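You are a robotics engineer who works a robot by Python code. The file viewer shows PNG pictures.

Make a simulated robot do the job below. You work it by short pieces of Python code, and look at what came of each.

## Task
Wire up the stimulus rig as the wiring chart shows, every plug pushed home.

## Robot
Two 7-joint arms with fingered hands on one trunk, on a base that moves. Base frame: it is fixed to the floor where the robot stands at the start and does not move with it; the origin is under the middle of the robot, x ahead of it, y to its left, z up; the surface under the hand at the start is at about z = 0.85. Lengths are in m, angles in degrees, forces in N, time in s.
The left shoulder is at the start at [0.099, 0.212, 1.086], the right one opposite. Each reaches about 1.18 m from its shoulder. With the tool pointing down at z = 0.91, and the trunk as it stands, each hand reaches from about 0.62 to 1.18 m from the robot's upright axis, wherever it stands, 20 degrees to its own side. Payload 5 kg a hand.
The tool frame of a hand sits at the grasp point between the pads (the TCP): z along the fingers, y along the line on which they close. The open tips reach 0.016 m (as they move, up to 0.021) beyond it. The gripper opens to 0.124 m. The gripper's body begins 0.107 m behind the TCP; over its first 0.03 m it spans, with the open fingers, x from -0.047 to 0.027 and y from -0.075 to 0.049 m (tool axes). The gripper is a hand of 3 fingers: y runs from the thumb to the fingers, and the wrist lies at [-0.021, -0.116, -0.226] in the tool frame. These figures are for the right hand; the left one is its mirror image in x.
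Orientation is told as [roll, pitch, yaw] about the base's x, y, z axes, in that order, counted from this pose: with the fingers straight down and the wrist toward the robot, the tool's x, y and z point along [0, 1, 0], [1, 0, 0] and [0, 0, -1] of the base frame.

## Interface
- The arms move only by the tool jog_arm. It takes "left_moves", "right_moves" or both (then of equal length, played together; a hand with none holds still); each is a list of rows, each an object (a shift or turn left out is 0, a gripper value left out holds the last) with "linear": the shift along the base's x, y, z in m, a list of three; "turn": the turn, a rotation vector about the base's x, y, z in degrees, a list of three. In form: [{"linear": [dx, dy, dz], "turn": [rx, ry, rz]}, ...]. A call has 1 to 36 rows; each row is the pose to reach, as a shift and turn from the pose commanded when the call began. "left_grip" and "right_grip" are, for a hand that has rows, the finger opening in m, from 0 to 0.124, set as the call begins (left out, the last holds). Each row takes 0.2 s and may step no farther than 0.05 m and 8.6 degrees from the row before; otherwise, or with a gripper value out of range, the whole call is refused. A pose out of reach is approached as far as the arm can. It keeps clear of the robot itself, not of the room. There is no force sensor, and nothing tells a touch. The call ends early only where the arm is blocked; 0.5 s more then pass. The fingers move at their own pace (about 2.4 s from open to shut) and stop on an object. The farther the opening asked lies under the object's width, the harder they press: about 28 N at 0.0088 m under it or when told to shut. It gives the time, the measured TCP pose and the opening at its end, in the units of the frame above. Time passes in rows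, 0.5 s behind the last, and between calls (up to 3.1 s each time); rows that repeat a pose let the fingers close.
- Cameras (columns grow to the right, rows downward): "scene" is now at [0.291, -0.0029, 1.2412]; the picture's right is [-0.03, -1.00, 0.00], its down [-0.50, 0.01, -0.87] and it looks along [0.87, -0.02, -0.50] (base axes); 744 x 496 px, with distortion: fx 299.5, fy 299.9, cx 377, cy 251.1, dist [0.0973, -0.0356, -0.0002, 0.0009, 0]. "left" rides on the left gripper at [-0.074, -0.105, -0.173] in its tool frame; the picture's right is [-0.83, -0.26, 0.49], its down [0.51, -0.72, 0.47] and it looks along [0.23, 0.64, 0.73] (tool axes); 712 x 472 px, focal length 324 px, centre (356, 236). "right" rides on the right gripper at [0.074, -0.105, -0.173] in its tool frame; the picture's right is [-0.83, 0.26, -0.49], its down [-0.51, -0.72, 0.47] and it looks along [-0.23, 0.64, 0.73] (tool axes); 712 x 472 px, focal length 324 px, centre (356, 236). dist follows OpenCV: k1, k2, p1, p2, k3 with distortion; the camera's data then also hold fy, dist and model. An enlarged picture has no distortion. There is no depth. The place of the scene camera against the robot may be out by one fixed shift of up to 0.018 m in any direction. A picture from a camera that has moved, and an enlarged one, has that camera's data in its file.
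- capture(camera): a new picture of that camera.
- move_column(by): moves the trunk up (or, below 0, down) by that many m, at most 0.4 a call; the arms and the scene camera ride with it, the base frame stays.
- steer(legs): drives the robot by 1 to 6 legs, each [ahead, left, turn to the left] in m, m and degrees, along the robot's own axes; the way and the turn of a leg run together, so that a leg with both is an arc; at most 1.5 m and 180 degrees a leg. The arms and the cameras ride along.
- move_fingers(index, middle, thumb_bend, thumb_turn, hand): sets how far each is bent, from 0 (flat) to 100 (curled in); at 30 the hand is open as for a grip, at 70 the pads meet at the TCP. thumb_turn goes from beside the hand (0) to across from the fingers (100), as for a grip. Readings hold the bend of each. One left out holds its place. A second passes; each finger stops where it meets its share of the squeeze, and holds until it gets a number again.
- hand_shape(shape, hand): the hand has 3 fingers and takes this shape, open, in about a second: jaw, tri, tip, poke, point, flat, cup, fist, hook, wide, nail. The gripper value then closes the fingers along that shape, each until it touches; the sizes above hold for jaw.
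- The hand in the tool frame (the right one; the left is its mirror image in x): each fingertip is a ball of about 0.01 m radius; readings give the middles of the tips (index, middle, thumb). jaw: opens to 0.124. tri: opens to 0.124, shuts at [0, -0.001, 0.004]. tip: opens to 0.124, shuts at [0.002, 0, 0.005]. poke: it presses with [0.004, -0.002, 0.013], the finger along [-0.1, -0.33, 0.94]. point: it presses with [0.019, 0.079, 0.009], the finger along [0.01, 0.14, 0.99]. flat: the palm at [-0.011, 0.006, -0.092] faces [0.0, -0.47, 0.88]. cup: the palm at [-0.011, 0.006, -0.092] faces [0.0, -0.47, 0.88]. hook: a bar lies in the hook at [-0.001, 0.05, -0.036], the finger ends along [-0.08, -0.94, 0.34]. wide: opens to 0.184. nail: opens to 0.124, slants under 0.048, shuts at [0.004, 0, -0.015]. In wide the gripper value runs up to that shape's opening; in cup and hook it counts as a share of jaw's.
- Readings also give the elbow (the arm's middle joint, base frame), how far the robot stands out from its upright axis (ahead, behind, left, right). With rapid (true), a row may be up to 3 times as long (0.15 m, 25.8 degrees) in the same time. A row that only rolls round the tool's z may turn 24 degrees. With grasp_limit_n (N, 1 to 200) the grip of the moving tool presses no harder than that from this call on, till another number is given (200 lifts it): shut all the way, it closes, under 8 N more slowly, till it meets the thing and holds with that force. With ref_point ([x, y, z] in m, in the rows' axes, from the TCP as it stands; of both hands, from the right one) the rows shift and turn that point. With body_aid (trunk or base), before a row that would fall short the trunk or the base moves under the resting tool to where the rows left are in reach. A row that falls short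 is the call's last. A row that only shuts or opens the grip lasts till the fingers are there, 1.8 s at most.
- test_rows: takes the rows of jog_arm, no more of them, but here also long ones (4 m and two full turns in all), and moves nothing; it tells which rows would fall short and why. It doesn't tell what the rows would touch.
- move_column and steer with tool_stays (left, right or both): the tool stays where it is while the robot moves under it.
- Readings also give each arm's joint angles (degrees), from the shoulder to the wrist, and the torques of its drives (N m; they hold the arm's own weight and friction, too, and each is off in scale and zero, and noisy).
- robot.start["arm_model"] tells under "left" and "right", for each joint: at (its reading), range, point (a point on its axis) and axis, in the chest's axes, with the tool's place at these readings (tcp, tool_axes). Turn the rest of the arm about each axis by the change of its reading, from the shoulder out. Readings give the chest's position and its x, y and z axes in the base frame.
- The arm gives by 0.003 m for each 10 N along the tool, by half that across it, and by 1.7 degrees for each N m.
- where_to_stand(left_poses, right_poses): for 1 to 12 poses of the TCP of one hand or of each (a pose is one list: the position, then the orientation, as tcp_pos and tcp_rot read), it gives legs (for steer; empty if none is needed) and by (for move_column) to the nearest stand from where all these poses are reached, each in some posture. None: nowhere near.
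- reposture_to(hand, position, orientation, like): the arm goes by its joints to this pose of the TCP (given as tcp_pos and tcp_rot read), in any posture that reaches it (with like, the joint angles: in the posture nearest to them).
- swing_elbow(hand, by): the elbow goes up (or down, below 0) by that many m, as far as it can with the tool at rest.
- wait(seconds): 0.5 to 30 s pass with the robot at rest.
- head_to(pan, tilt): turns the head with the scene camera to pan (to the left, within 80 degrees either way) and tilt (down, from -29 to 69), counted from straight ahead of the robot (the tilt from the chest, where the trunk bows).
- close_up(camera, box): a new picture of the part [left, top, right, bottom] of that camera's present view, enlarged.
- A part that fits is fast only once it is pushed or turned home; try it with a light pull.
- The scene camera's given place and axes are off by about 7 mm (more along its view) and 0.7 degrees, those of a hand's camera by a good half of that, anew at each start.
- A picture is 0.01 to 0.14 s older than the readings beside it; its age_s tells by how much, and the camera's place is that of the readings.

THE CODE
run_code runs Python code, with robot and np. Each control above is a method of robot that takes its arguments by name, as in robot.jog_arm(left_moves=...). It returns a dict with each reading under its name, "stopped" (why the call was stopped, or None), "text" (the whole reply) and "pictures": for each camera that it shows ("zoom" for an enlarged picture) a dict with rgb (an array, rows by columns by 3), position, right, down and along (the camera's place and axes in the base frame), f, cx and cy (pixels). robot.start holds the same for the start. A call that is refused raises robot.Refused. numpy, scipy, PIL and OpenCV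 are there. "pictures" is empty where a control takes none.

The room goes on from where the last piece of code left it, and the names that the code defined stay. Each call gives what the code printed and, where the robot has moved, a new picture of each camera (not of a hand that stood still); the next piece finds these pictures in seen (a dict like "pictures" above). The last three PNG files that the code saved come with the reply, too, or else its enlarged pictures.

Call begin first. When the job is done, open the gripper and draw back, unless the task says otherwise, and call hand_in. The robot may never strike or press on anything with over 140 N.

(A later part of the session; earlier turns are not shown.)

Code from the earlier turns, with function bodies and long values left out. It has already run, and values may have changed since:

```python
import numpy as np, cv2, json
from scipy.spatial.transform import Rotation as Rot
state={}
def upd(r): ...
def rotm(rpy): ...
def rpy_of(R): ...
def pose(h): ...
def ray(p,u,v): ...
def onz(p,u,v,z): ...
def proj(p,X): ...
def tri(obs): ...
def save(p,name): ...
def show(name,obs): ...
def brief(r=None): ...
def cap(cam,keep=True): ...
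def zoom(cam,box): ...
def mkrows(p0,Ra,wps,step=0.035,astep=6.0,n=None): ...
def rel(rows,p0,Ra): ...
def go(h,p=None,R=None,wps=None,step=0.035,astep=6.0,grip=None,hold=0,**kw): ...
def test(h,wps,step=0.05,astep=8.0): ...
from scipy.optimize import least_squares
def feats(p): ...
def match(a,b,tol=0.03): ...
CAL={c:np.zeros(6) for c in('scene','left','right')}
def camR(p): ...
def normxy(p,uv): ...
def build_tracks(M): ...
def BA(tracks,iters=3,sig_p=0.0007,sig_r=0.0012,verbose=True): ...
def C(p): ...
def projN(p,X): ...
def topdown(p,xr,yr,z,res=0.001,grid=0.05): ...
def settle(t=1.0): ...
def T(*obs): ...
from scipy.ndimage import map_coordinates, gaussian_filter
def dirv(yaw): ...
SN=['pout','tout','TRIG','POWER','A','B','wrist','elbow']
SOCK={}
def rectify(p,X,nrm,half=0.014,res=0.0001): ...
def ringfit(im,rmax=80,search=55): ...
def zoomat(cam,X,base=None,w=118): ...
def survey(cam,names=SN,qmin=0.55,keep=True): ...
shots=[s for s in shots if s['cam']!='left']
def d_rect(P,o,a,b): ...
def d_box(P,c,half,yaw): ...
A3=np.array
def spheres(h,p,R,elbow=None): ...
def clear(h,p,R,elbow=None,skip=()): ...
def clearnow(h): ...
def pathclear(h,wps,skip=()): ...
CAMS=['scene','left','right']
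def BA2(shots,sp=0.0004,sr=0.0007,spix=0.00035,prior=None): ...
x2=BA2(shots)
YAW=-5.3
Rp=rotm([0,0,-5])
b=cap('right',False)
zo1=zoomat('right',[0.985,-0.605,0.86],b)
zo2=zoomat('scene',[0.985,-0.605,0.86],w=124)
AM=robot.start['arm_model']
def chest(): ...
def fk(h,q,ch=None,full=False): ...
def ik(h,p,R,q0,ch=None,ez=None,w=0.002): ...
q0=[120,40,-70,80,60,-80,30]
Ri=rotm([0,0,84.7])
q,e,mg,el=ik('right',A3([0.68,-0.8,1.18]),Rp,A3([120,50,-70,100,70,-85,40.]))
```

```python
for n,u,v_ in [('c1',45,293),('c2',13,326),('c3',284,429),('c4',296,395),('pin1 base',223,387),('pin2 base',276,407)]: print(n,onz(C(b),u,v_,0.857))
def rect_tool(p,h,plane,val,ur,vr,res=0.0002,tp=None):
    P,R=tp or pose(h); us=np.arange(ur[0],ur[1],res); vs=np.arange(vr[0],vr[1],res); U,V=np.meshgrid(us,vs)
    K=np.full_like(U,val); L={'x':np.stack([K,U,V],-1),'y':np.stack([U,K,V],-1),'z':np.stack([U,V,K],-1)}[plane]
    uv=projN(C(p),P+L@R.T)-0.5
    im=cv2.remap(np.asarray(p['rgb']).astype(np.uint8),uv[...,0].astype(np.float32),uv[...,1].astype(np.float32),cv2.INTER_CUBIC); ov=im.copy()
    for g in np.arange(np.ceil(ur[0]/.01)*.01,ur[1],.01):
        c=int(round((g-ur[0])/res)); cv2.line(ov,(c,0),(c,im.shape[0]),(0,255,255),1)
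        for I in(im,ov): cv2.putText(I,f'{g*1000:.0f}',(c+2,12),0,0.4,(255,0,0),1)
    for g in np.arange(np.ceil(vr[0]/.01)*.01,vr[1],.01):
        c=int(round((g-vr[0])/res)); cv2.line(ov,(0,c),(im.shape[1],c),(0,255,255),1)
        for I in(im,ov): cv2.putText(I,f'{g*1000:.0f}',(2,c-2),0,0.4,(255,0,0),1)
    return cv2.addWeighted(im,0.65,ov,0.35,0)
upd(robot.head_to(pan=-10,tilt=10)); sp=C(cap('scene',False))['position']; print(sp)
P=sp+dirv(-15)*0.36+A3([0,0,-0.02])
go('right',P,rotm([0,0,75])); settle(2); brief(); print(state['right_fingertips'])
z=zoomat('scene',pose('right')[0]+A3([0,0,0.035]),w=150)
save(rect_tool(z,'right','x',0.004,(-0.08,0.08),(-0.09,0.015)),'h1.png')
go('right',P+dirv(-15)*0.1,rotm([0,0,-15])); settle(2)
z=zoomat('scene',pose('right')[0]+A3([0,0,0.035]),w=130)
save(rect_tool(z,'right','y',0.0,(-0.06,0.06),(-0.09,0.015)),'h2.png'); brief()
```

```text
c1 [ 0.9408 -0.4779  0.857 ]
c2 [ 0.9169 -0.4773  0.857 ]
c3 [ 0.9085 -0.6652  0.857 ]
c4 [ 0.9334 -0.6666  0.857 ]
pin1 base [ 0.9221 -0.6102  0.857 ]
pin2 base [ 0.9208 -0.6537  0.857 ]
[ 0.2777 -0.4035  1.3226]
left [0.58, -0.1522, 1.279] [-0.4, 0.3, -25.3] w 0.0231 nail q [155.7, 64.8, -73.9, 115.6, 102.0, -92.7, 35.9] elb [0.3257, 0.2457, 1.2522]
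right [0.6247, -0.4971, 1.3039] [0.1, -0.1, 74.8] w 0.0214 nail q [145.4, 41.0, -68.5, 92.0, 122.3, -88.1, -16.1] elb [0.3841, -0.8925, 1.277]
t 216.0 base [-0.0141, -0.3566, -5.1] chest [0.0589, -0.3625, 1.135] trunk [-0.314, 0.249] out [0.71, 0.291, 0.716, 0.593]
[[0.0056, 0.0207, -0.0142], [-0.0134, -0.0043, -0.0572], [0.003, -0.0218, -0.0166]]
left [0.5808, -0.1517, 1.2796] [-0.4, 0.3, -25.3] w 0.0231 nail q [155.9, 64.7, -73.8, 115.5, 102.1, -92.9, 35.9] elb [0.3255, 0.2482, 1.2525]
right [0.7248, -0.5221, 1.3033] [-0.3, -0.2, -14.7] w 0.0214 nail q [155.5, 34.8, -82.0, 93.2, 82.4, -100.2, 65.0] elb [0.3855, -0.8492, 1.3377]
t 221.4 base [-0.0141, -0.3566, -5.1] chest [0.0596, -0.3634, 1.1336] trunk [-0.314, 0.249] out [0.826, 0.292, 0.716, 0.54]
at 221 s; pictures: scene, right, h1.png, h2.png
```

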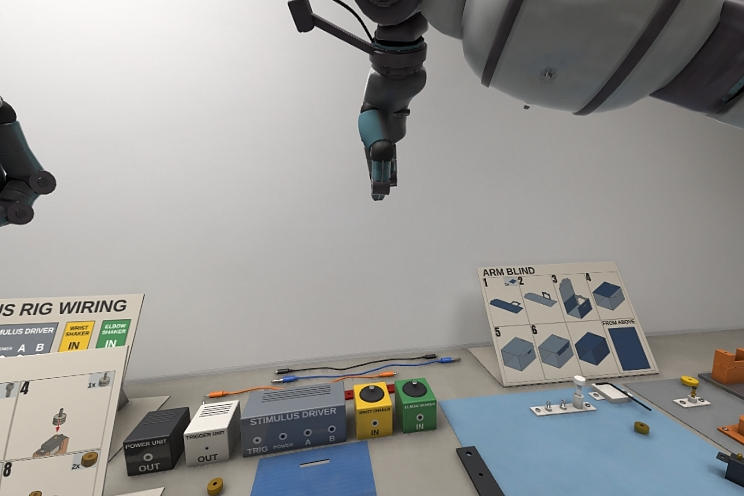

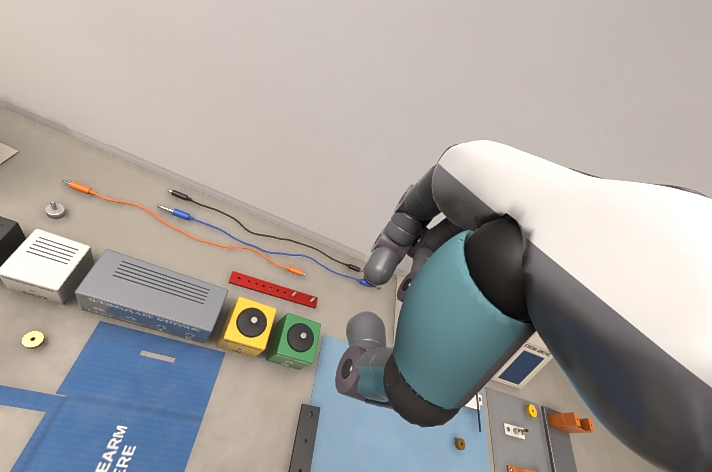

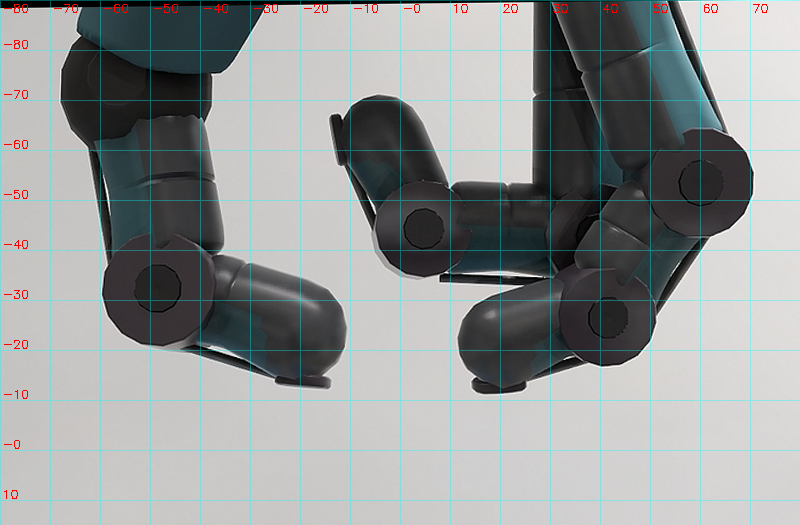

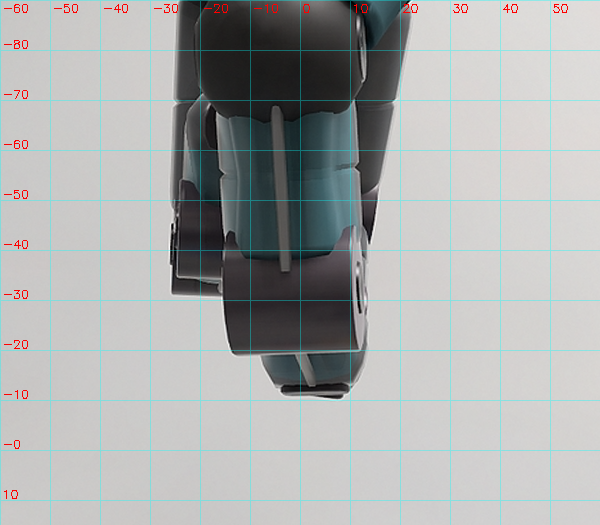

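```python
HS=[([0.005,0.016,-0.015],0.0105),([0.003,-0.017,-0.016],0.0105),([-0.001,-0.046,-0.025],0.014),([0.005,0.039,-0.020],0.012),([0.006,0.058,-0.046],0.013),([-0.015,0.038,-0.036],0.012),([-0.003,-0.051,-0.068],0.017),([-0.005,-0.05,-0.098],0.026),([0.007,0.035,-0.10],0.02),([-0.02,0.03,-0.105],0.02),([-0.01,-0.02,-0.125],0.038),([-0.012,-0.055,-0.15],0.04),([-0.018,-0.085,-0.185],0.04),([-0.021,-0.116,-0.226],0.062),([0.074,-0.11,-0.18],0.025),([-0.015,0.004,-0.037],0.012)]
NV=dirv(YAW)
def Rins(roll=0,lean=0,yaw=None):
    yaw=YAW if yaw is None else yaw; n=dirv(yaw); s=np.cross([0,0,1.],n)
    return Rot.from_rotvec(n*np.radians(roll)).as_matrix()@Rot.from_rotvec(-s*np.radians(lean)).as_matrix()@rotm([0,0,yaw+90])
print(Rins(20,10)@A3([-0.021,-0.116,-0.226]))
cp,cR=chest()
for by in(-0.36,-0.55,-0.7):
    ch=(cp+A3([(by+0.36)*0.09,by+0.36,0]),cR); print('base y',by)
    for n,p,R in [('orangeR',[0.985,-0.605,0.85],Rp),('blueR',[1.0,-0.795,0.85],Rp),('pick2',[0.65,-0.56,0.85],Rp)]+[(n+str(ro),SOCK[n]-NV*0.025-A3([0,0,0.01]),Rins(ro)) for n,ro in [('pout',5),('tout',5),('POWER',20),('B',20),('elbow',5)]]:
        best=None
        for qq in ([120,30,-70,80,10,-90,130],[110,10,-60,80,40,-80,60],[100,30,-30,90,-20,-100,-150]):
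            q,e,mg,el=ik('left',A3(p),R,A3(qq,float),ch)
            if best is None or (e<0.002)*100+mg>best[0]: best=((e<0.002)*100+mg,q,e,mg,el)
        _,q,e,mg,el=best; print(' ',n,np.round(q),round(e,4),'mg',round(mg),np.round(el,2),clear('left',p,R,el,skip=('table','boxes')))
```

```text
[-0.0357 -0.1839  0.1729]
base y -0.36
  orangeR [116.  -4. -77.  42.  48. -67.  50.] 0.0 mg 19 [ 0.56 -0.26  1.06] {'wall': (0.04, 4), 'stroke': (0.093, 23), 'strokestrut': (0.162, 23)}
  blueR [120. -23. -90.  18.  58. -53.  52.] 0.0541 mg 0 [ 0.5  -0.41  1.09] {'wall': (0.008, 4), 'blind': (0.067, 14), 'stroke': (0.245, 23)}
  pick2 [124.  17. -96. 111.  51. -88.  97.] 0.0 mg 27 [ 0.57 -0.09  1.12] {'stroke': (0.082, 22), 'strokestrut': (0.084, 23), 'wiring': (0.312, 23)}
  pout5 [ 139.   37. -115.   93.   76. -107.  142.] 0.0 mg 8 [0.51 0.07 1.21] {'stroke': (-0.019, 17), 'strokestrut': (0.016, 5), 'wiring': (0.07, 3)}
  tout5 [ 141.   27. -118.   91.   83. -106.  148.] 0.0 mg 9 [ 0.54 -0.    1.23] {'stroke': (0.032, 19), 'strokestrut': (0.085, 4), 'wiring': (0.131, 4)}
  POWER20 [ 143.    4. -128.   79.   93. -111.  153.] 0.0 mg 4 [ 0.55 -0.19  1.25] {'stroke': (0.125, 21), 'strokestrut': (0.199, 22), 'wall': (0.238, 14)}
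  B20 [ 141.   -5. -127.   69.   96. -114.  152.] 0.0 mg 1 [ 0.55 -0.27  1.23] {'stroke': (0.171, 22), 'strokestrut': (0.238, 23), 'wall': (0.238, 14)}
  elbow5 [ 134.  -16. -114.   50.   94. -113.  150.] 0.0 mg 2 [ 0.52 -0.36  1.18] {'blind': (0.191, 14), 'stroke': (0.221, 23), 'wall': (0.238, 14)}
base y -0.55
  orangeR [112.  17. -72.  61.  47. -69.  45.] 0.0 mg 40 [ 0.54 -0.28  1.03] {'wall': (0.04, 4), 'stroke': (0.104, 23), 'strokestrut': (0.184, 23)}
  blueR [118. -10. -76.  26.  50. -61.  41.] 0.0 mg 13 [ 0.53 -0.5   1.08] {'wall': (0.008, 4), 'blind': (0.067, 14), 'stroke': (0.306, 23)}
  pick2 [118.  41. -89. 124.  47. -86.  84.] 0.0 mg 20 [ 0.48 -0.09  1.08] {'stroke': (0.129, 21), 'strokestrut': (0.156, 23), 'blind': (0.361, 4)}
  pout5 [ 131.   54. -104.   91.   60. -106.  124.] 0.0 mg 9 [ 0.42 -0.01  1.15] {'stroke': (0.002, 17), 'strokestrut': (0.016, 5), 'wiring': (0.07, 3)}
  tout5 [ 136.   47. -110.   94.   67. -107.  133.] 0.0 mg 8 [ 0.45 -0.05  1.18] {'stroke': (0.059, 18), 'strokestrut': (0.085, 4), 'wiring': (0.131, 4)}
  POWER20 [ 143.   25. -127.   91.   78. -111.  148.] 0.0 mg 4 [ 0.52 -0.21  1.24] {'stroke': (0.146, 20), 'strokestrut': (0.215, 21), 'wall': (0.238, 14)}
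  B20 [ 144.   15. -129.   87.   86. -110.  151.] 0.0 mg 5 [ 0.53 -0.29  1.26] {'stroke': (0.197, 22), 'wall': (0.238, 14), 'strokestrut': (0.271, 23)}
  elbow5 [ 141.    5. -120.   78.   96. -106.  154.] 0.0 mg 9 [ 0.54 -0.37  1.24] {'blind': (0.191, 14), 'wall': (0.238, 14), 'stroke': (0.24, 23)}
base y -0.7
  orangeR [110.  29. -68.  66.  51. -67.  36.] 0.0 mg 48 [ 0.5  -0.33  1.02] {'wall': (0.04, 4), 'stroke': (0.162, 22), 'blind': (0.228, 14)}
  blueR [114.   9. -71.  49.  47. -66.  41.] 0.0 mg 32 [ 0.54 -0.49  1.04] {'wall': (0.008, 4), 'blind': (0.067, 14), 'stroke': (0.286, 23)}
  pick2 [108.  60. -77. 127.  48. -79.  68.] 0.0 mg 17 [ 0.36 -0.12  1.05] {'stroke': (0.203, 20), 'strokestrut': (0.264, 21), 'blind': (0.361, 4)}
  pout5 [ 122.   62.  -91.   82.   50. -101.  107.] 0.0 mg 14 [ 0.35 -0.11  1.11] {'strokestrut': (0.016, 5), 'stroke': (0.023, 16), 'wiring': (0.07, 3)}
  tout5 [ 128.   58.  -99.   89.   55. -105.  117.] 0.0 mg 10 [ 0.38 -0.13  1.13] {'stroke': (0.079, 9), 'strokestrut': (0.085, 4), 'wiring': (0.131, 4)}
  POWER20 [ 138.   42. -119.   93.   61. -113.  135.] 0.0 mg 2 [ 0.46 -0.23  1.19] {'stroke': (0.17, 20), 'strokestrut': (0.22, 4), 'wall': (0.238, 14)}
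  B20 [ 142.   32. -125.   93.   71. -112.  143.] 0.0 mg 3 [ 0.49 -0.3   1.23] {'stroke': (0.219, 21), 'wall': (0.238, 14), 'strokestrut': (0.285, 22)}
  elbow5 [ 142.   22. -119.   89.   87. -105.  150.] 0.0 mg 10 [ 0.52 -0.38  1.24] {'blind': (0.191, 14), 'wall': (0.238, 14), 'stroke': (0.264, 23)}
at 221 s; pictures: none, as the robot has not moved
```

```python
upd(robot.hand_shape(shape='tip',hand='right')); upd(robot.jog_arm(right_moves=[{}]*3,right_grip=0.014))
go('right',P,rotm([0,0,75])); settle(3); print(state['right_fingertips'],state['right_grip_width'])
zt=zoomat('scene',pose('right')[0]+A3([0,0,0.025]),w=150); tpz=pose('right')
tl=[survey('scene')]
upd(robot.head_to(pan=-5,tilt=62)); settle(2); tl.append(survey('scene'))
upd(robot.head_to(pan=-10,tilt=35)); settle(2); tl.append(survey('scene'))
SHIFT=np.zeros(3)
def BA2(shots,sp=0.0005,sr=0.0007,spix=0.00025,verbose=False):
    x0=np.r_[np.concatenate([CAL[c] for c in CAMS]),np.concatenate([SOCK[n] for n in SN]),SHIFT,np.zeros(6*len(shots))]
    def parts(x):
        E=[]
        for k,s in enumerate(shots):
            c=x[6*CAMS.index(s['cam']):][:6]+x[45+6*k:][:6]
            R=s['R']@Rot.from_rotvec(c[3:]).as_matrix(); P=s['P']+s['R']@c[:3]+(x[42:45] if s['cam']=='scene' else 0)
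            for n,xy in s['obs'].items():
                Xc=R.T@(x[18+3*SN.index(n):][:3]-P); E.append(Xc[:2]/Xc[2]-xy)
        return np.array(E)
    def res(x):
        S=x[18:42].reshape(8,3)
        return np.r_[parts(x).ravel()/spix,x[:6]/[.006,.006,.008,.012,.012,.012],x[6:18]/np.tile([.004,.004,.005,.007,.007,.007],2),x[42:45]/0.011,(S[:,2]-S[:,2].mean())/0.0003,x[45:]/np.tile([sp]*3+[sr]*3,len(shots))]
    sol=least_squares(res,x0,x_scale=1e-3,loss='soft_l1',f_scale=2); x=sol.x
    sd=np.sqrt(np.diag(np.linalg.inv(sol.jac.T@sol.jac)))
    for k,c in enumerate(CAMS): print(c,'t mm',np.round(x[6*k:6*k+3]*1000,2),'r deg',np.round(np.degrees(x[6*k+3:6*k+6]),3),'sd',np.round(sd[6*k:6*k+3]*1000,2),np.round(np.degrees(sd[6*k+3:6*k+6]),3))
    print('shift',x[42:45]*1000,sd[42:45]*1000)
    for k,n in enumerate(SN): print(n,x[18+3*k:21+3*k],np.round(sd[18+3*k:21+3*k]*1000,2))
    print('rms mrad',np.sqrt(np.mean(parts(x)**2))*1000)
    if verbose:
        for s,d in zip(shots,x[45:].reshape(-1,6)): print(s['cam'],len(s['obs']),np.round(s['R']@d[:3]*1000,2),np.round(np.degrees(s['R']@d[3:]),2))
    return x
def apply(x):
    global SHIFT
    for k,c in enumerate(CAMS): CAL[c]=x[6*k:6*k+6].copy()
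    for k,n in enumerate(SN): SOCK[n]=x[18+3*k:21+3*k].copy()
    SHIFT=x[42:45].copy()
def C(p):
    if p.get('corrected'): return p
    q=dict(p); R=camR(p); c=CAL[p['cam']]
    q['position']=np.array(p['position'])+R@c[:3]+(SHIFT if p['cam']=='scene' else 0); R2=R@Rot.from_rotvec(c[3:]).as_matrix()
    q['right'],q['down'],q['along']=R2.T; q['corrected']=True; return q
x2=BA2(shots,verbose=True); apply(x2)
save(rect_tool(zt,'right','x',0.001,(-0.08,0.08),(-0.075,0.03),tp=tpz),'h1.png'); save(np.vstack(tl),'t.png')
```

```text
[[0.0032, 0.0155, 0.0051], [-0.0125, -0.0042, -0.0571], [-0.0001, -0.0183, 0.0022]] 0.0155
scene {'pout': [3.0, -2.5], 'tout': [2.7, -2.6], 'TRIG': [2.5, -2.7], 'POWER': [2.3, -2.6], 'A': [2.3, -2.8], 'B': [2.1, -2.7], 'wrist': [1.9, -2.8], 'elbow': [1.6, -2.8]}
scene {'pout': [-1.8, 1.2], 'tout': [-1.7, 1.5], 'TRIG': [-1.4, 1.7], 'POWER': [-1.2, 1.8], 'A': [-1.1, 1.9], 'B': [-0.9, 2.0], 'wrist': [-0.7, 2.2], 'elbow': [-0.4, 2.5]}
scene {'pout': [0.6, -0.4], 'tout': [0.6, -0.3], 'TRIG': [0.6, -0.4], 'POWER': [0.5, -0.3], 'A': [0.5, -0.3], 'B': [0.5, -0.3], 'wrist': [0.3, -0.1], 'elbow': [0.3, -0.2]}
scene t mm [ 0.92 -1.17  7.26] r deg [ 0.234 -0.492  0.608] sd [1.02 0.81 0.87] [0.079 0.052 0.05 ]
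left t mm [ 3.04 -1.45  1.38] r deg [ 0.052  0.135 -0.297] sd [1.   0.98 1.06] [0.088 0.07  0.052]
right t mm [-1.74 -3.76  2.74] r deg [ 0.349 -0.272 -0.07 ] sd [0.73 1.06 1.05] [0.069 0.076 0.051]
shift [  6.322    2.7237 -11.2423] [1.2602 1.2844 1.9914]
pout [ 0.8271 -0.1413  0.8832] [0.86 0.85 1.4 ]
tout [ 0.8184 -0.2304  0.8832] [0.74 0.73 1.39]
TRIG [ 0.8109 -0.3117  0.8832] [0.68 0.64 1.39]
POWER [ 0.8072 -0.3553  0.883 ] [0.64 0.61 1.39]
A [ 0.8031 -0.399   0.883 ] [0.61 0.59 1.39]
B [ 0.799  -0.4427  0.883 ] [0.59 0.58 1.39]
wrist [ 0.7913 -0.5242  0.883 ] [0.59 0.58 1.39]
elbow [ 0.7829 -0.6135  0.8831] [0.63 0.62 1.4 ]
rms mrad 0.0699766174890626
right 6 [ 0.01 -0.08  0.1 ] [ 0.03 -0.01 -0.03]
scene 7 [-0.    0.04 -0.02] [-0.    0.   -0.01]
right 7 [-0.45  0.27  0.1 ] [-0.03  0.01  0.08]
right 4 [0.22 0.   0.39] [-0.   -0.02  0.03]
right 1 [-0.29  0.57  0.34] [0.03 0.   0.02]
right 7 [ 0.35 -0.23 -0.73] [-0.03  0.02 -0.07]
right 5 [-0.72 -0.1   0.42] [-0.    0.    0.01]
right 4 [ 0.55 -0.28 -0.87] [ 0.    0.01 -0.04]
left 6 [-0.4  -0.53 -0.07] [-0.04  0.02 -0.01]
left 4 [0.06 0.02 0.05] [ 0.   -0.    0.02]
left 5 [ 0.58  0.77 -0.32] [ 0.03 -0.01  0.01]
left 6 [ 0.06 -0.65  0.26] [ 0.01 -0.01 -0.05]
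left 4 [0.2  0.2  0.17] [-0.01 -0.01  0.02]
scene 8 [ 0.    0.   -0.03] [-0.    0.   -0.01]
scene 8 [0.03 0.02 0.14] [-0.   -0.01  0.01]
scene 8 [ 0.02 -0.08 -0.18] [-0.    0.01 -0.01]
scene 8 [ 0.05  0.07 -0.18] [-0.    0.01  0.  ]
scene 8 [-0.02  0.16  0.09] [-0.01 -0.    0.02]
scene 8 [-0.02 -0.24  0.08] [-0.   -0.   -0.01]
scene 8 [-0.05  0.03  0.09] [-0. -0.  0.]
at 238 s; pictures: scene, right, h1.png, t.png
```

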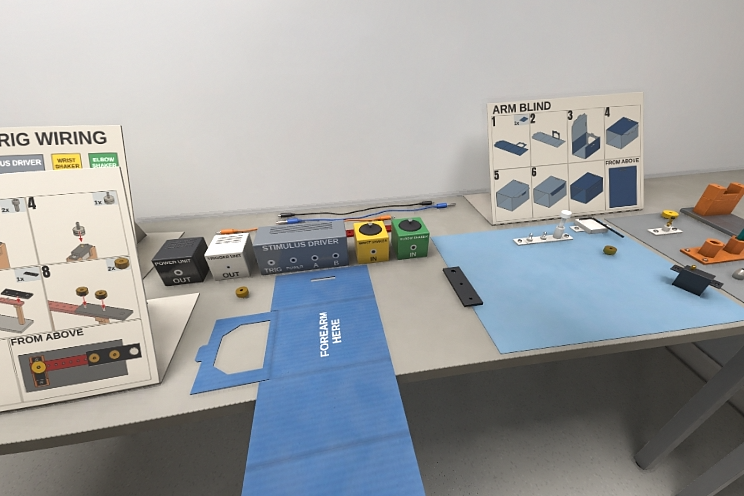

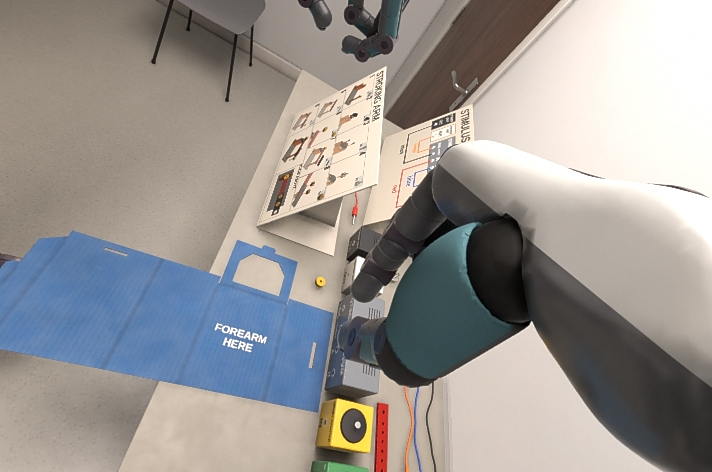

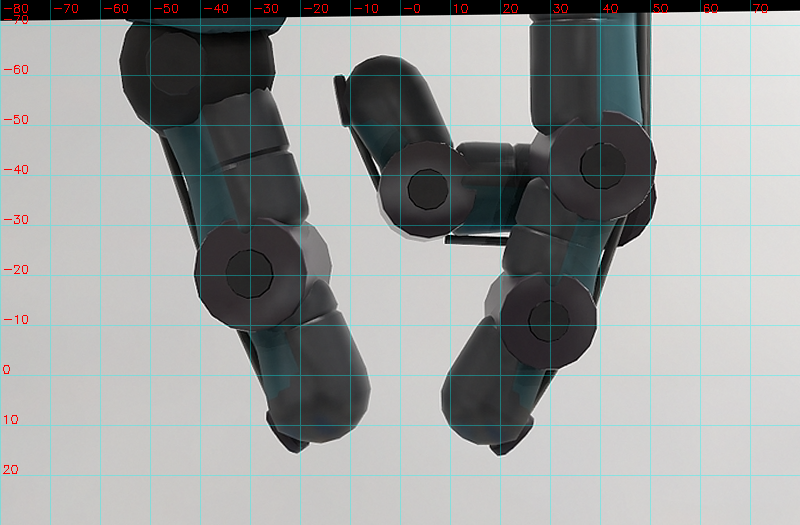

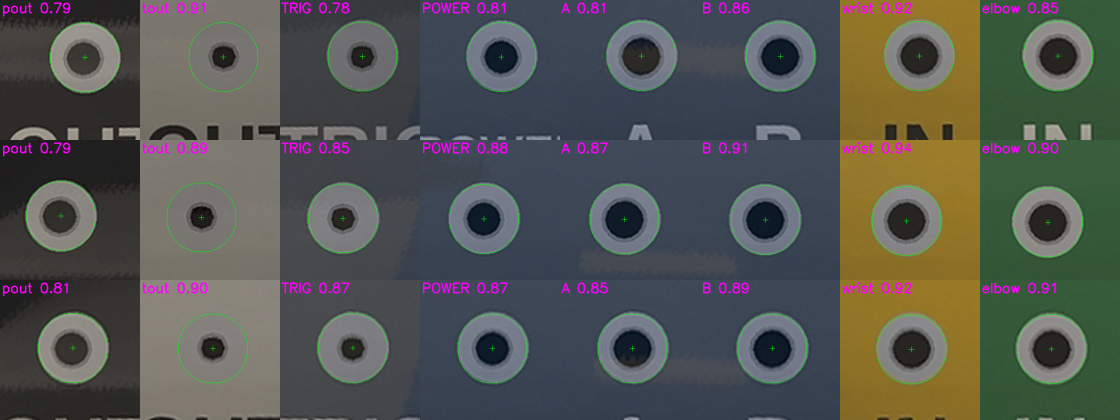

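```python
import inspect
def BA2(shots,sp=0.0005,sr=0.0007,spix=0.00025,verbose=False):
    x0=np.r_[np.concatenate([CAL[c] for c in CAMS]),np.concatenate([SOCK[n] for n in SN]),SHIFT,np.zeros(6*len(shots))]
    def parts(x):
        E=[]
        for k,s in enumerate(shots):
            c=x[6*CAMS.index(s['cam']):][:6]+x[45+6*k:][:6]
            R=s['R']@Rot.from_rotvec(c[3:]).as_matrix(); P=s['P']+s['R']@c[:3]+(x[42:45] if s['cam']=='scene' else 0)
            for n,xy in s['obs'].items():
                Xc=R.T@(x[18+3*SN.index(n):][:3]-P); E.append(Xc[:2]/Xc[2]-xy)
        return np.array(E)
    def res(x):
        S=x[18:42].reshape(8,3)
        return np.r_[parts(x).ravel()/spix,x[:6]/[.006,.006,.008,.012,.012,.012],x[6:18]/np.tile([.003,.003,.004,.007,.007,.007],2),x[42:45]/0.011,(S[:,2]-S[:,2].mean())/0.0003,(np.linalg.norm(S[0]-S[7])-0.476)/0.0003,x[45:]/np.tile([sp]*3+[sr]*3,len(shots))]
    sol=least_squares(res,x0,x_scale=1e-3,loss='soft_l1',f_scale=2); x=sol.x
    sd=np.sqrt(np.diag(np.linalg.inv(sol.jac.T@sol.jac)))
    for k,c in enumerate(CAMS): print(c,'t mm',np.round(x[6*k:6*k+3]*1000,2),'r deg',np.round(np.degrees(x[6*k+3:6*k+6]),3),'sd',np.round(sd[6*k:6*k+3]*1000,2))
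    print('shift',x[42:45]*1000,sd[42:45]*1000)
    for k,n in enumerate(SN): print(n,x[18+3*k:21+3*k],np.round(sd[18+3*k:21+3*k]*1000,2))
    return x
x2=BA2(shots); apply(x2)
HS_NAIL=HS
HS=[([0.002,0.017,0.005],0.0105),([0.0,-0.017,0.003],0.0105),([-0.002,-0.030,-0.020],0.014),([0.003,0.030,-0.011],0.012),([0.005,0.041,-0.042],0.013),([-0.015,0.038,-0.036],0.012),([-0.003,-0.041,-0.062],0.017),([-0.005,-0.045,-0.095],0.026),([0.007,0.035,-0.10],0.02),([-0.02,0.03,-0.105],0.02),([-0.01,-0.02,-0.125],0.038),([-0.012,-0.055,-0.15],0.04),([-0.018,-0.085,-0.185],0.04),([-0.021,-0.116,-0.226],0.062),([0.074,-0.11,-0.18],0.025),([-0.015,0.004,-0.037],0.012)]
tipO=T((zo1,521,367),(zo2,434,250))[0]; shO=T((zo1,434,324),(zo2,406,252))[0]; reO=T((zo1,255,232),(zo2,347,258))[0]; print(tipO,shO,reO)
def Rgrip(d,lean=0,roll=0):
    # plug direction d (horizontal) along tool -x; lean: hand leans toward the cable
    return Rins(roll,lean,np.degrees(np.arctan2(d[1],d[0])))
dO=(tipO-reO)/np.linalg.norm(tipO-reO); Rg=Rgrip(dO,15); print(rpy_of(Rg))
G=shO-dO*0.019
wps=[([0.75,-0.62,1.15],rotm([0,0,20])),(G+A3([-0.03,0,0.16]),Rg),(G+A3([0,0,0.06]),Rg)]
print(pathclear('right',wps))
go('right',wps=wps,grip=0.026); settle(2); brief(); print(clearnow('right'),state['right_fingertips'])
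b=cap('right',False)
zo1=zoomat('right',G,b); save(zo1,'z1.png')
zo2=zoomat('scene',G+A3([0,0,0.02]),w=124); save(zo2,'z2.png')
```

```text
scene t mm [ 0.89 -1.24  7.61] r deg [ 0.23  -0.5    0.613] sd [1.02 0.81 0.84]
left t mm [ 2.8  -1.51  0.75] r deg [ 0.061  0.138 -0.292] sd [0.96 0.94 0.97]
right t mm [-1.64 -3.86  2.25] r deg [ 0.354 -0.259 -0.064] sd [0.71 1.02 0.99]
shift [  4.9286   2.8659 -10.1582] [0.9713 1.2802 1.8546]
pout [ 0.8279 -0.1402  0.8829] [0.72 0.6  1.34]
tout [ 0.8191 -0.2297  0.8829] [0.62 0.6  1.33]
TRIG [ 0.8115 -0.3113  0.8829] [0.57 0.59 1.33]
POWER [ 0.8077 -0.355   0.8827] [0.54 0.59 1.33]
A [ 0.8036 -0.3989  0.8827] [0.52 0.58 1.33]
B [ 0.7995 -0.4427  0.8827] [0.5  0.57 1.33]
wrist [ 0.7918 -0.5243  0.8828] [0.51 0.56 1.33]
elbow [ 0.7834 -0.614   0.8828] [0.57 0.56 1.35]
[ 0.9775 -0.6345  0.8559] [ 0.9782 -0.6208  0.8565] [ 0.9808 -0.5932  0.8563]
[-15.     -0.     -4.546]
(0.046, 'table', 0, [0.98, -0.602, 0.917])
left [0.5796, -0.1527, 1.2795] [-0.4, 0.3, -25.3] w 0.0231 nail q [155.7, 64.8, -73.9, 115.6, 102.0, -92.7, 35.9] elb [0.3259, 0.2469, 1.2543]
right [0.9769, -0.6019, 0.9176] [-15.3, 0.0, -4.7] w 0.0275 tip q [126.7, 25.3, -92.3, 66.5, 56.9, -71.4, 41.8] elb [0.4853, -0.7876, 1.14]
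t 244.8 base [-0.0141, -0.3566, -5.1] chest [0.0597, -0.3623, 1.1351] trunk [-0.314, 0.249] out [1.067, 0.291, 0.717, 0.467]
{'table': (0.047, 0), 'boxes': (0.059, 2), 'wall': (0.065, 8)} [[0.0026, 0.0213, 0.0052], [-0.0125, -0.0042, -0.0571], [-0.0004, -0.0241, 0.0032]]
at 245 s; pictures: scene, right, z1.png, z2.png
```

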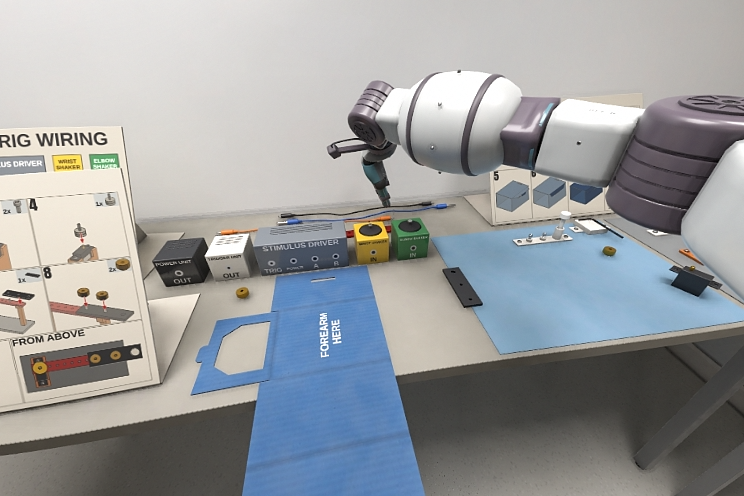

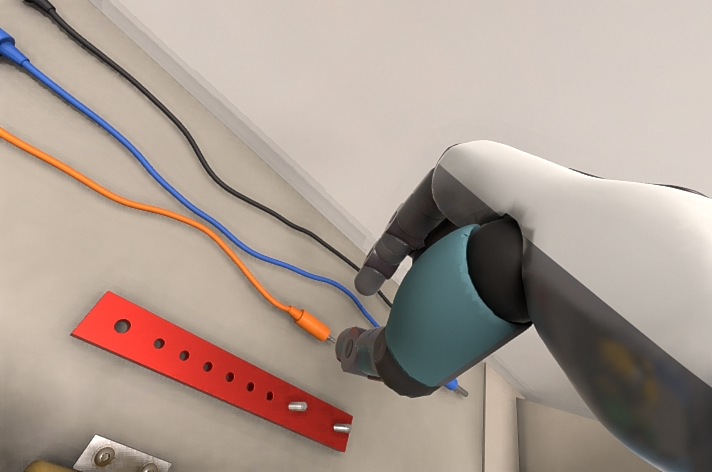

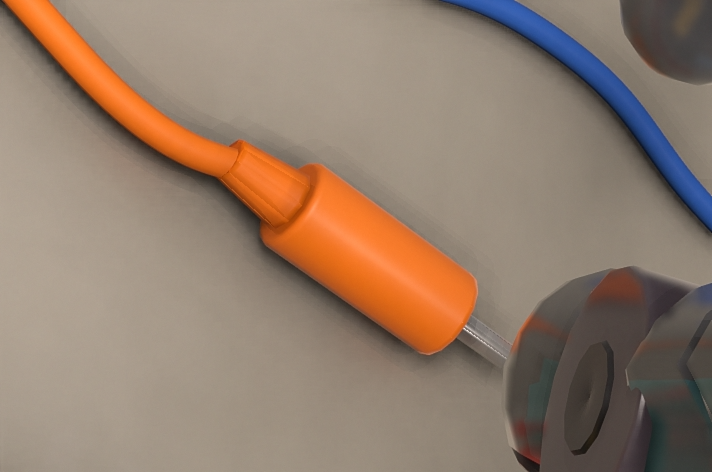

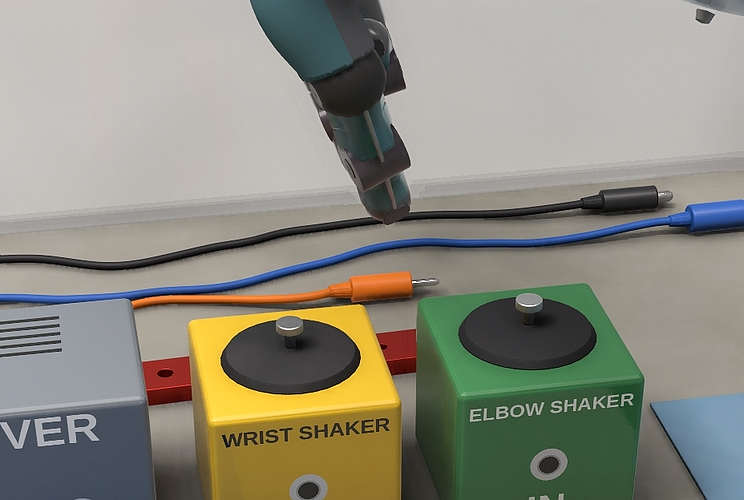

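```python
DIM={'orange':dict(L=0.028,r=0.006,pl=0.014,pr=0.00175)}
def basis(d):
    a=np.cross(d,[0,0,1.]); a/=np.linalg.norm(a); return a,np.cross(d,a)
def cylpts(S,d,s0,s1,r,n=48):
    a,b_=basis(d); th=np.linspace(0,2*np.pi,n,endpoint=False); ring=r*(np.cos(th)[:,None]*a+np.sin(th)[:,None]*b_)
    return np.vstack([S+d*s0+ring,S+d*s1+ring])
def overlay(p,S,d,dim,im=None,col=(0,255,0),extra=()):
    im=np.asarray(p['rgb']).astype(np.uint8).copy() if im is None else im; q=C(p)
    for s0,s1,r in[(-dim['L'],0,dim['r']),(0,dim['pl']-dim['pr']*0.6,dim['pr'])]:
        uv=projN(q,cylpts(S,d,s0,s1,r))-0.5; hull=cv2.convexHull((uv*16).astype(np.int32)); cv2.polylines(im,[hull],True,col,1,cv2.LINE_AA,4)
    for X in [S+d*dim['pl']]+list(extra):
        uv=projN(q,X)-0.5; cv2.drawMarker(im,(int(round(uv[0])),int(round(uv[1]))),(255,0,255),0,9)
    return im
def sil_pts(q,S,d,s0,s1,r,ss):
    # silhouette side points and outward normals
    out=[]
    for s in ss:
        X=S+d*s; v=q['position']-X; vp=v-(v@d)*d; D=np.linalg.norm(vp); vp/=D; w=np.cross(d,vp)
        for sg in(1,-1): out.append(X+r*(vp*r/D+sg*w*np.sqrt(1-(r/D)**2)))
    return A3(out)
def colmask(p,col):
    im=np.asarray(p['rgb']).astype(float); R_,G_,B_=im[...,0],im[...,1],im[...,2]; s=im.sum(2)+1
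    return {'orange':((R_-B_)/s>0.25)&(R_>70),'red':((R_-np.maximum(G_,B_))/s>0.2)&(R_>50),'blue':((B_-R_)/s>0.17)&(B_>50)}[col]
def fit_mask(ps,S,d,dim,col,free_dims=False,fixz=None):
    # match the barrel's convex outline with the edge of the colour mask (robust to hidden parts)
    from scipy.ndimage import distance_transform_edt as edt
    D=[]
    for p in ps:
        m=colmask(p,col); m=cv2.morphologyEx(m.astype(np.uint8),cv2.MORPH_CLOSE,np.ones((5,5),np.uint8))>0
        D.append((C(p),gaussian_filter(edt(~m)-edt(m),0.7)))
    a,b_=basis(d)
    def unpack(x):
        dd=d+a*x[3]+b_*x[4]; dm=dict(dim)
        if free_dims: dm['L']+=x[5]; dm['r']+=x[6]
        return S+x[:3],dd/np.linalg.norm(dd),dm
    def res(x):
        S_,d_,dm=unpack(x); r=[]
        for q,sd in D:
            uv=projN(q,cylpts(S_,d_,-dm['L']+0.0003,-0.0003,dm['r'],40)); c=uv.mean(0)
            ax=projN(q,S_)-projN(q,S_-d_*dm['L']); ax/=np.linalg.norm(ax)
            P1=projN(q,sil_pts(q,S_,d_,0,0,dm['r'],np.linspace(-dm['L']+0.002,-0.002,14)))
            pts=[P1]
            for s,sg in((-0.0002,1),(-dm['L']+0.0002,-1)):
                X=S_+d_*s; v=q['position']-X; vp=v-(v@d_)*d_; vp/=np.linalg.norm(vp); w=np.cross(d_,vp); k=-np.sign(v@d_)*sg
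                th=np.radians([-70,-60,-50,50,60,70])
                pts.append(projN(q,X+(dm['r']-0.0003)*(k*np.cos(th)[:,None]*vp+np.sin(th)[:,None]*w)))
            P_=np.vstack(pts)-0.5; scale=np.linalg.norm(S_-q['position'])/q['f']*1000
            r.append(map_coordinates(sd,[P_[:,1],P_[:,0]],order=1,mode='nearest')*scale)
        r.append(x[:3]*20); r.append(x[3:5]*0.5)
        if fixz is not None: r.append([(S_[2]-fixz)*3000,d_[2]*100])
        return np.concatenate(r)
    x0=np.zeros(7 if free_dims else 5)
    for fs in(1.5,0.5,0.2):
        s=least_squares(res,x0,x_scale=[1e-3]*3+[0.05]*2+[1e-3]*(len(x0)-5),loss='cauchy',f_scale=fs,diff_step=None); x0=s.x
    return unpack(x0)+(float(np.median(np.abs(s.fun))),)
S_,d_,dm,e=fit_mask([zo1,zo2],shO,dO,DIM['orange'],'orange',True); print(S_,d_,dm,e)
save(np.hstack([overlay(zo1,S_,d_,dm)[:472],overlay(zo2,S_,d_,dm)[:472]]),'z1.png')
```

```text
[ 0.9762 -0.6197  0.8577] [-0.1037 -0.9945  0.016 ] {'L': np.float64(0.028395232390558193), 'r': np.float64(0.005844469992604908), 'pl': 0.014, 'pr': 0.00175} 0.09583045365303372
at 245 s; pictures: z1.png
```

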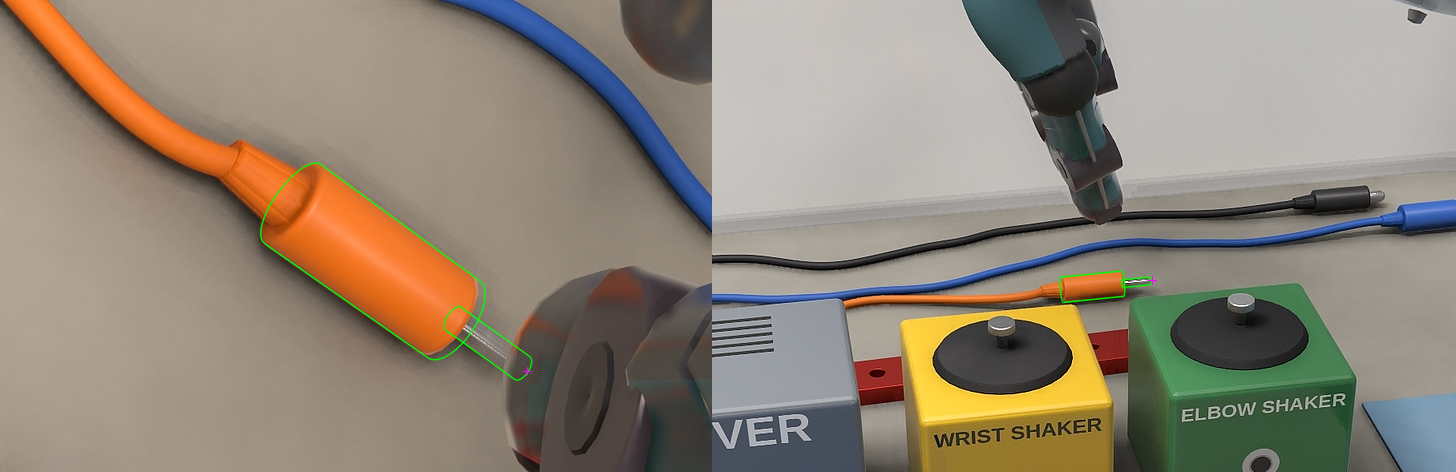

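```python
DIM['orange'].update(r=0.0058)
def mid(h):
    f=A3(state[h+'_fingertips']); return (f[0]+f[2])/2
def precise(h,p,R,tol=0.0003,n=3,wait=1.5,step=0.02):
    for i in range(n):
        go(h,p,R,step=step); settle(wait)
        pe,Re=pose(h)
        if np.linalg.norm(pe-p)<tol and np.degrees(np.linalg.norm(Rot.from_matrix(Re@R.T).as_rotvec()))<0.3: break
    return pe-p
def nudge(h,v,n=1,wait=1.0,turn=None,**kw):
    rows=[{'linear':[float(x)*i/n for x in v],**({'turn':[float(t)*i/n for t in turn]} if turn is not None else {})} for i in range(1,n+1)]
    r=upd(robot.jog_arm(**{h+'_moves':rows},**kw))
    if r.get('stopped'): print('STOPPED',r['stopped'])
    if wait: settle(wait)
    return r
dO=A3([-0.1,-0.995,0]); Rg=Rgrip(dO,15); G=A3([0.9765,-0.6195,0.857])-dO*0.018
Ptgt=G+A3([0,0,0.012])-Rg@mid('right')
print(precise('right',Ptgt,Rg))
for i in range(5):
    z0=pose('right')[0][2]; nudge('right',[0,0,-0.0013]); P_,R_=pose('right')
    print('dz',round((P_[2]-z0)*1000,2),'ball',P_+R_@mid('right'),state['right_fingertips'][0],state['right_fingertips'][2],state['right_joint torques'])
b=cap('right',False)
zo1=zoomat('right',G,b); save(zo1,'z1.png')
zo2=zoomat('scene',G+A3([0,0,0.02]),w=124); save(zo2,'z2.png')
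```

```text
[0.0007 0.0016 0.0006]
dz -0.3 ball [ 0.9799 -0.6007  0.8693] [0.0026, 0.0213, 0.0052] [-0.0004, -0.0241, 0.0032] [47.96, 1.14, 18.3, -1.24, -0.7, 1.33, 0.42]
dz -1.3 ball [ 0.9801 -0.6001  0.868 ] [0.0026, 0.0213, 0.0052] [-0.0004, -0.0241, 0.0032] [47.47, 1.38, 18.3, -1.05, -0.77, 1.34, 0.43]
dz -2.6 ball [ 0.9795 -0.5998  0.8654] [0.0026, 0.0213, 0.0052] [-0.0004, -0.0241, 0.0032] [47.57, 1.55, 18.32, -0.99, -0.75, 1.31, 0.37]
dz -0.9 ball [ 0.9791 -0.6003  0.8645] [0.0026, 0.0213, 0.0052] [-0.0004, -0.0241, 0.0032] [47.77, 0.89, 18.37, -1.01, -0.68, 1.28, 0.34]
dz -0.1 ball [ 0.9795 -0.6014  0.8637] [0.0018, 0.0226, 0.0067] [-0.0004, -0.0241, 0.0032] [45.5, 1.64, 17.04, -0.78, -0.46, 1.31, 0.44]
at 259 s; pictures: scene, right, z1.png, z2.png
```

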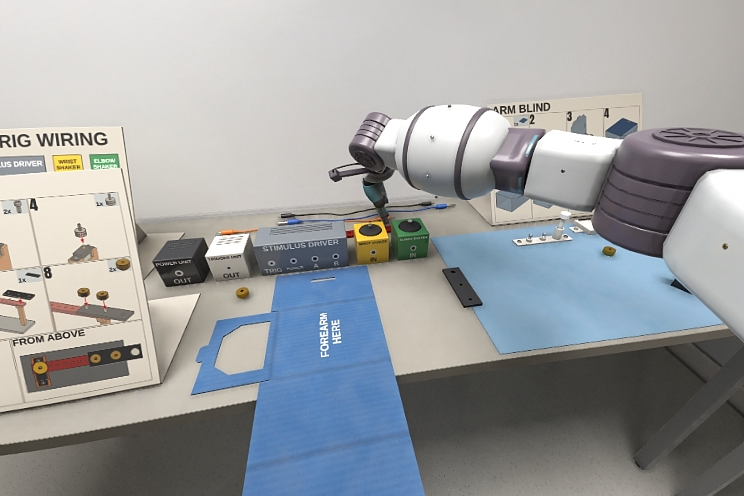

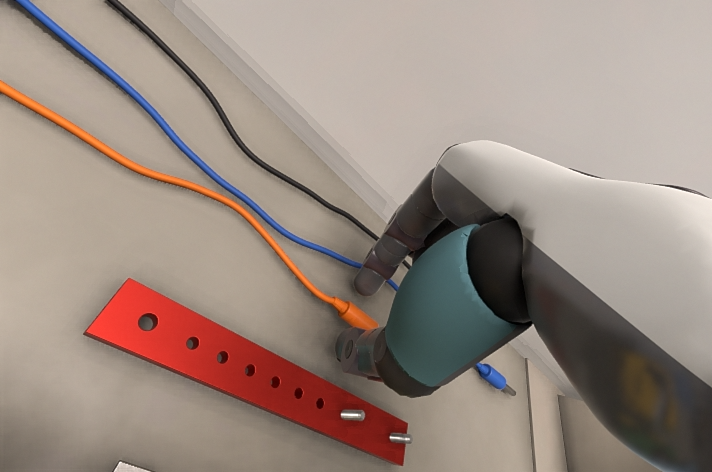

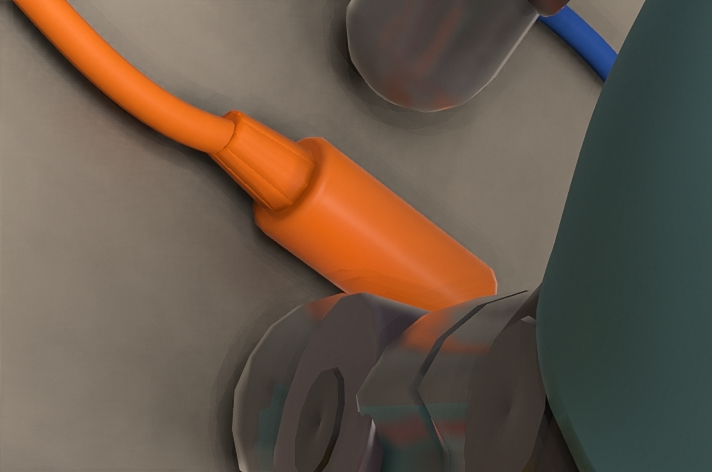

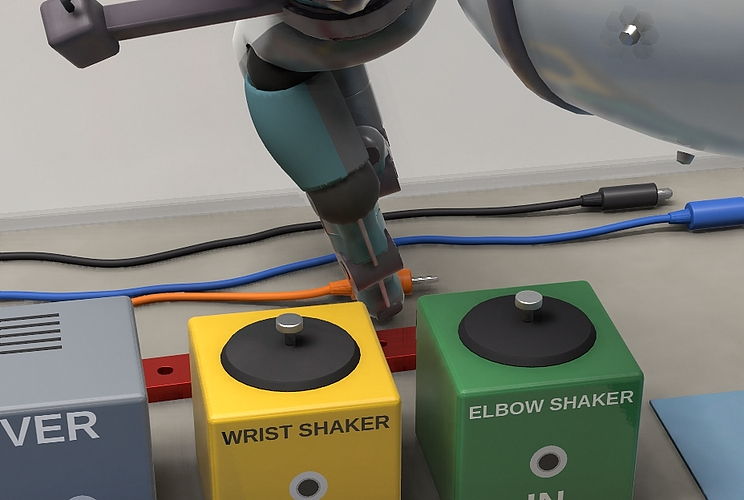

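```python
r=upd(robot.jog_arm(right_moves=[{}]*8,right_grip=0.0,grasp_limit_n=6)); settle(1.5)
print(state['right_grip_width'],state['right_fingertips'],state['right_joint torques'])
zo1=zoomat('right',G,b); 
nudge('right',[0,0,0.024],n=5,wait=1.5); print(state['right_grip_width'],state['right_fingertips'],state['right_joint torques'])
def pinch(h='right'):
    P_,R_=pose(h); return P_+R_@mid(h)
zo3=zoomat('right',pinch()); save(np.hstack([zo1['rgb'],zo3['rgb']]),'z1.png')
zo2=zoomat('scene',pinch(),w=124); save(zo2,'z2.png')
```

```text
0.0023 [[0.0028, 0.0076, 0.0053], [-0.013, -0.0039, -0.0671], [0.0, -0.0147, 0.0031]] [44.93, 1.29, 16.65, -0.74, -0.32, 1.02, 0.44]
0.0 [[0.0033, 0.0054, 0.0051], [-0.0126, -0.0035, -0.0716], [0.0004, -0.0092, 0.0031]] [48.18, 1.52, 18.37, -1.55, -0.71, 1.37, 0.44]
at 266 s; pictures: scene, right, z1.png, z2.png
```

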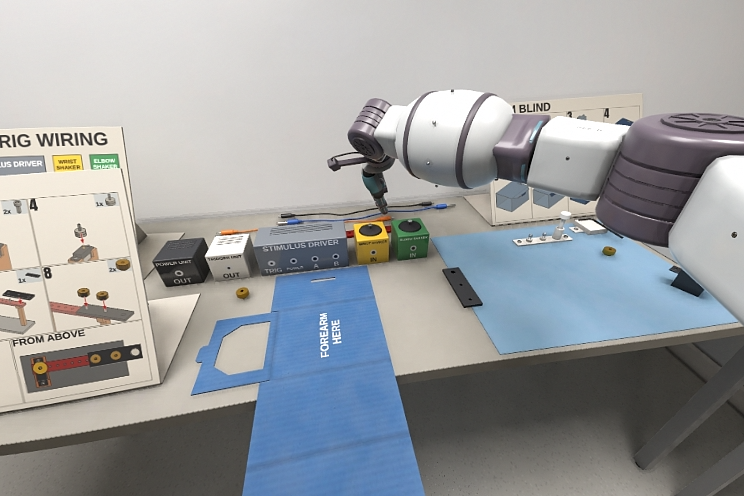

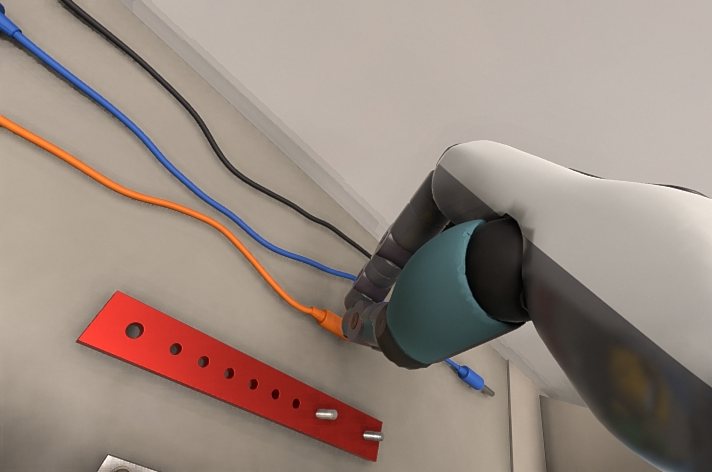

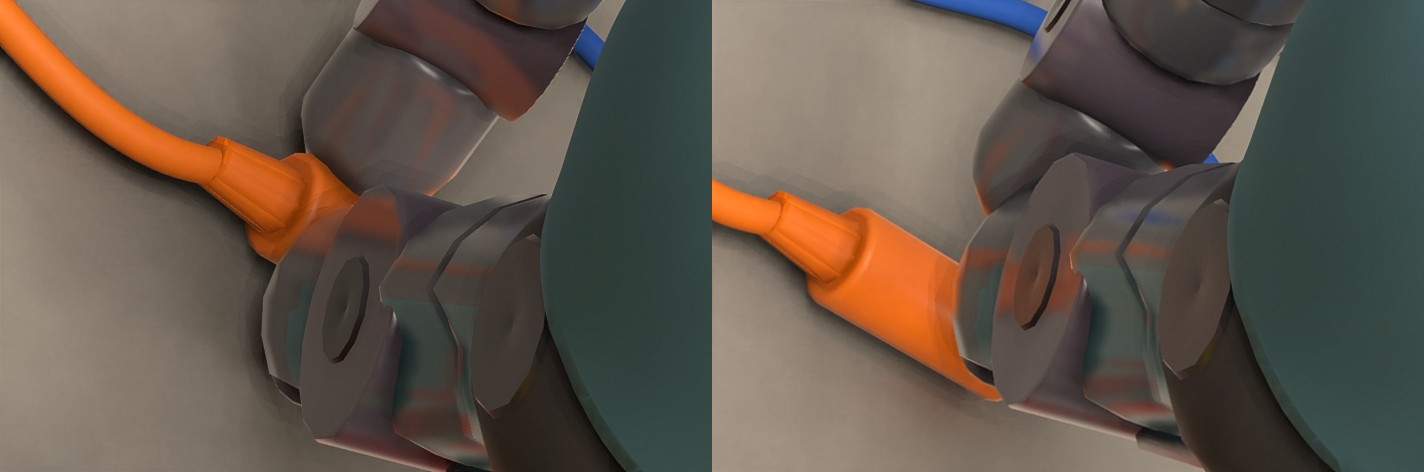

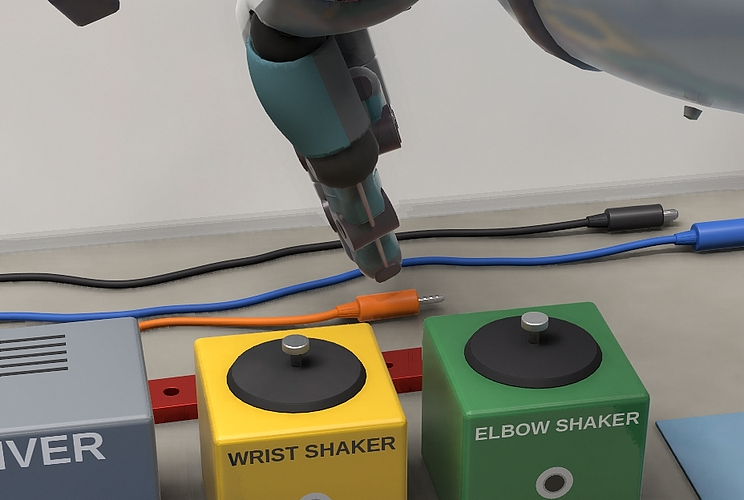

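```python
cur=dict(seen['right']); cur['cam']='right'
pb=onz(C(cur),319,413,0.856); o,d=ray(C(cur),335,414); t=((pb-o)[:2]@d[:2])/(d[:2]@d[:2]); print('pin base',pb,'top',o+t*d)
nudge('right',[0,0,0.06],n=3,wait=0)
upd(robot.hand_shape(shape='nail',hand='right')); print(state['right_grip_width'])
upd(robot.jog_arm(right_moves=[{}]*3,right_grip=0.022)); settle(1)
HS_TIP=HS; HS=HS_NAIL
Rg=Rins(0,0,-90-15)
go('right',G+A3([0,0,0.045]),Rg,step=0.015); settle(2); print(state['right_fingertips'],state['right_grip_width'],clearnow('right'))
zo1=zoomat('right',G); zo2=zoomat('scene',G+A3([0,0,0.02]),w=124)
S_,d_,dm,e=fit_mask([zo1],A3([0.9765,-0.6195,0.8575]),dO,DIM['orange'],'orange',fixz=0.8578); print(S_,d_,e)
save(np.hstack([overlay(zo1,S_,d_,dm)[:472],overlay(zo2,S_,d_,dm)[:472]]),'z1.png')
```

```text
pin base [ 0.9236 -0.6089  0.856 ] top [ 0.9235 -0.6089  0.8713]
0.1113
[[0.0046, 0.0215, -0.0152], [-0.0137, -0.0029, -0.0569], [0.003, -0.022, -0.0171]] 0.0231 {'boxes': (0.046, 2), 'wall': (0.046, 4), 'table': (0.053, 0)}
[ 0.9792 -0.6136  0.8578] [-0.02   -0.9998 -0.0001] 0.12719115680321152
at 275 s; pictures: scene, right, z1.png
```

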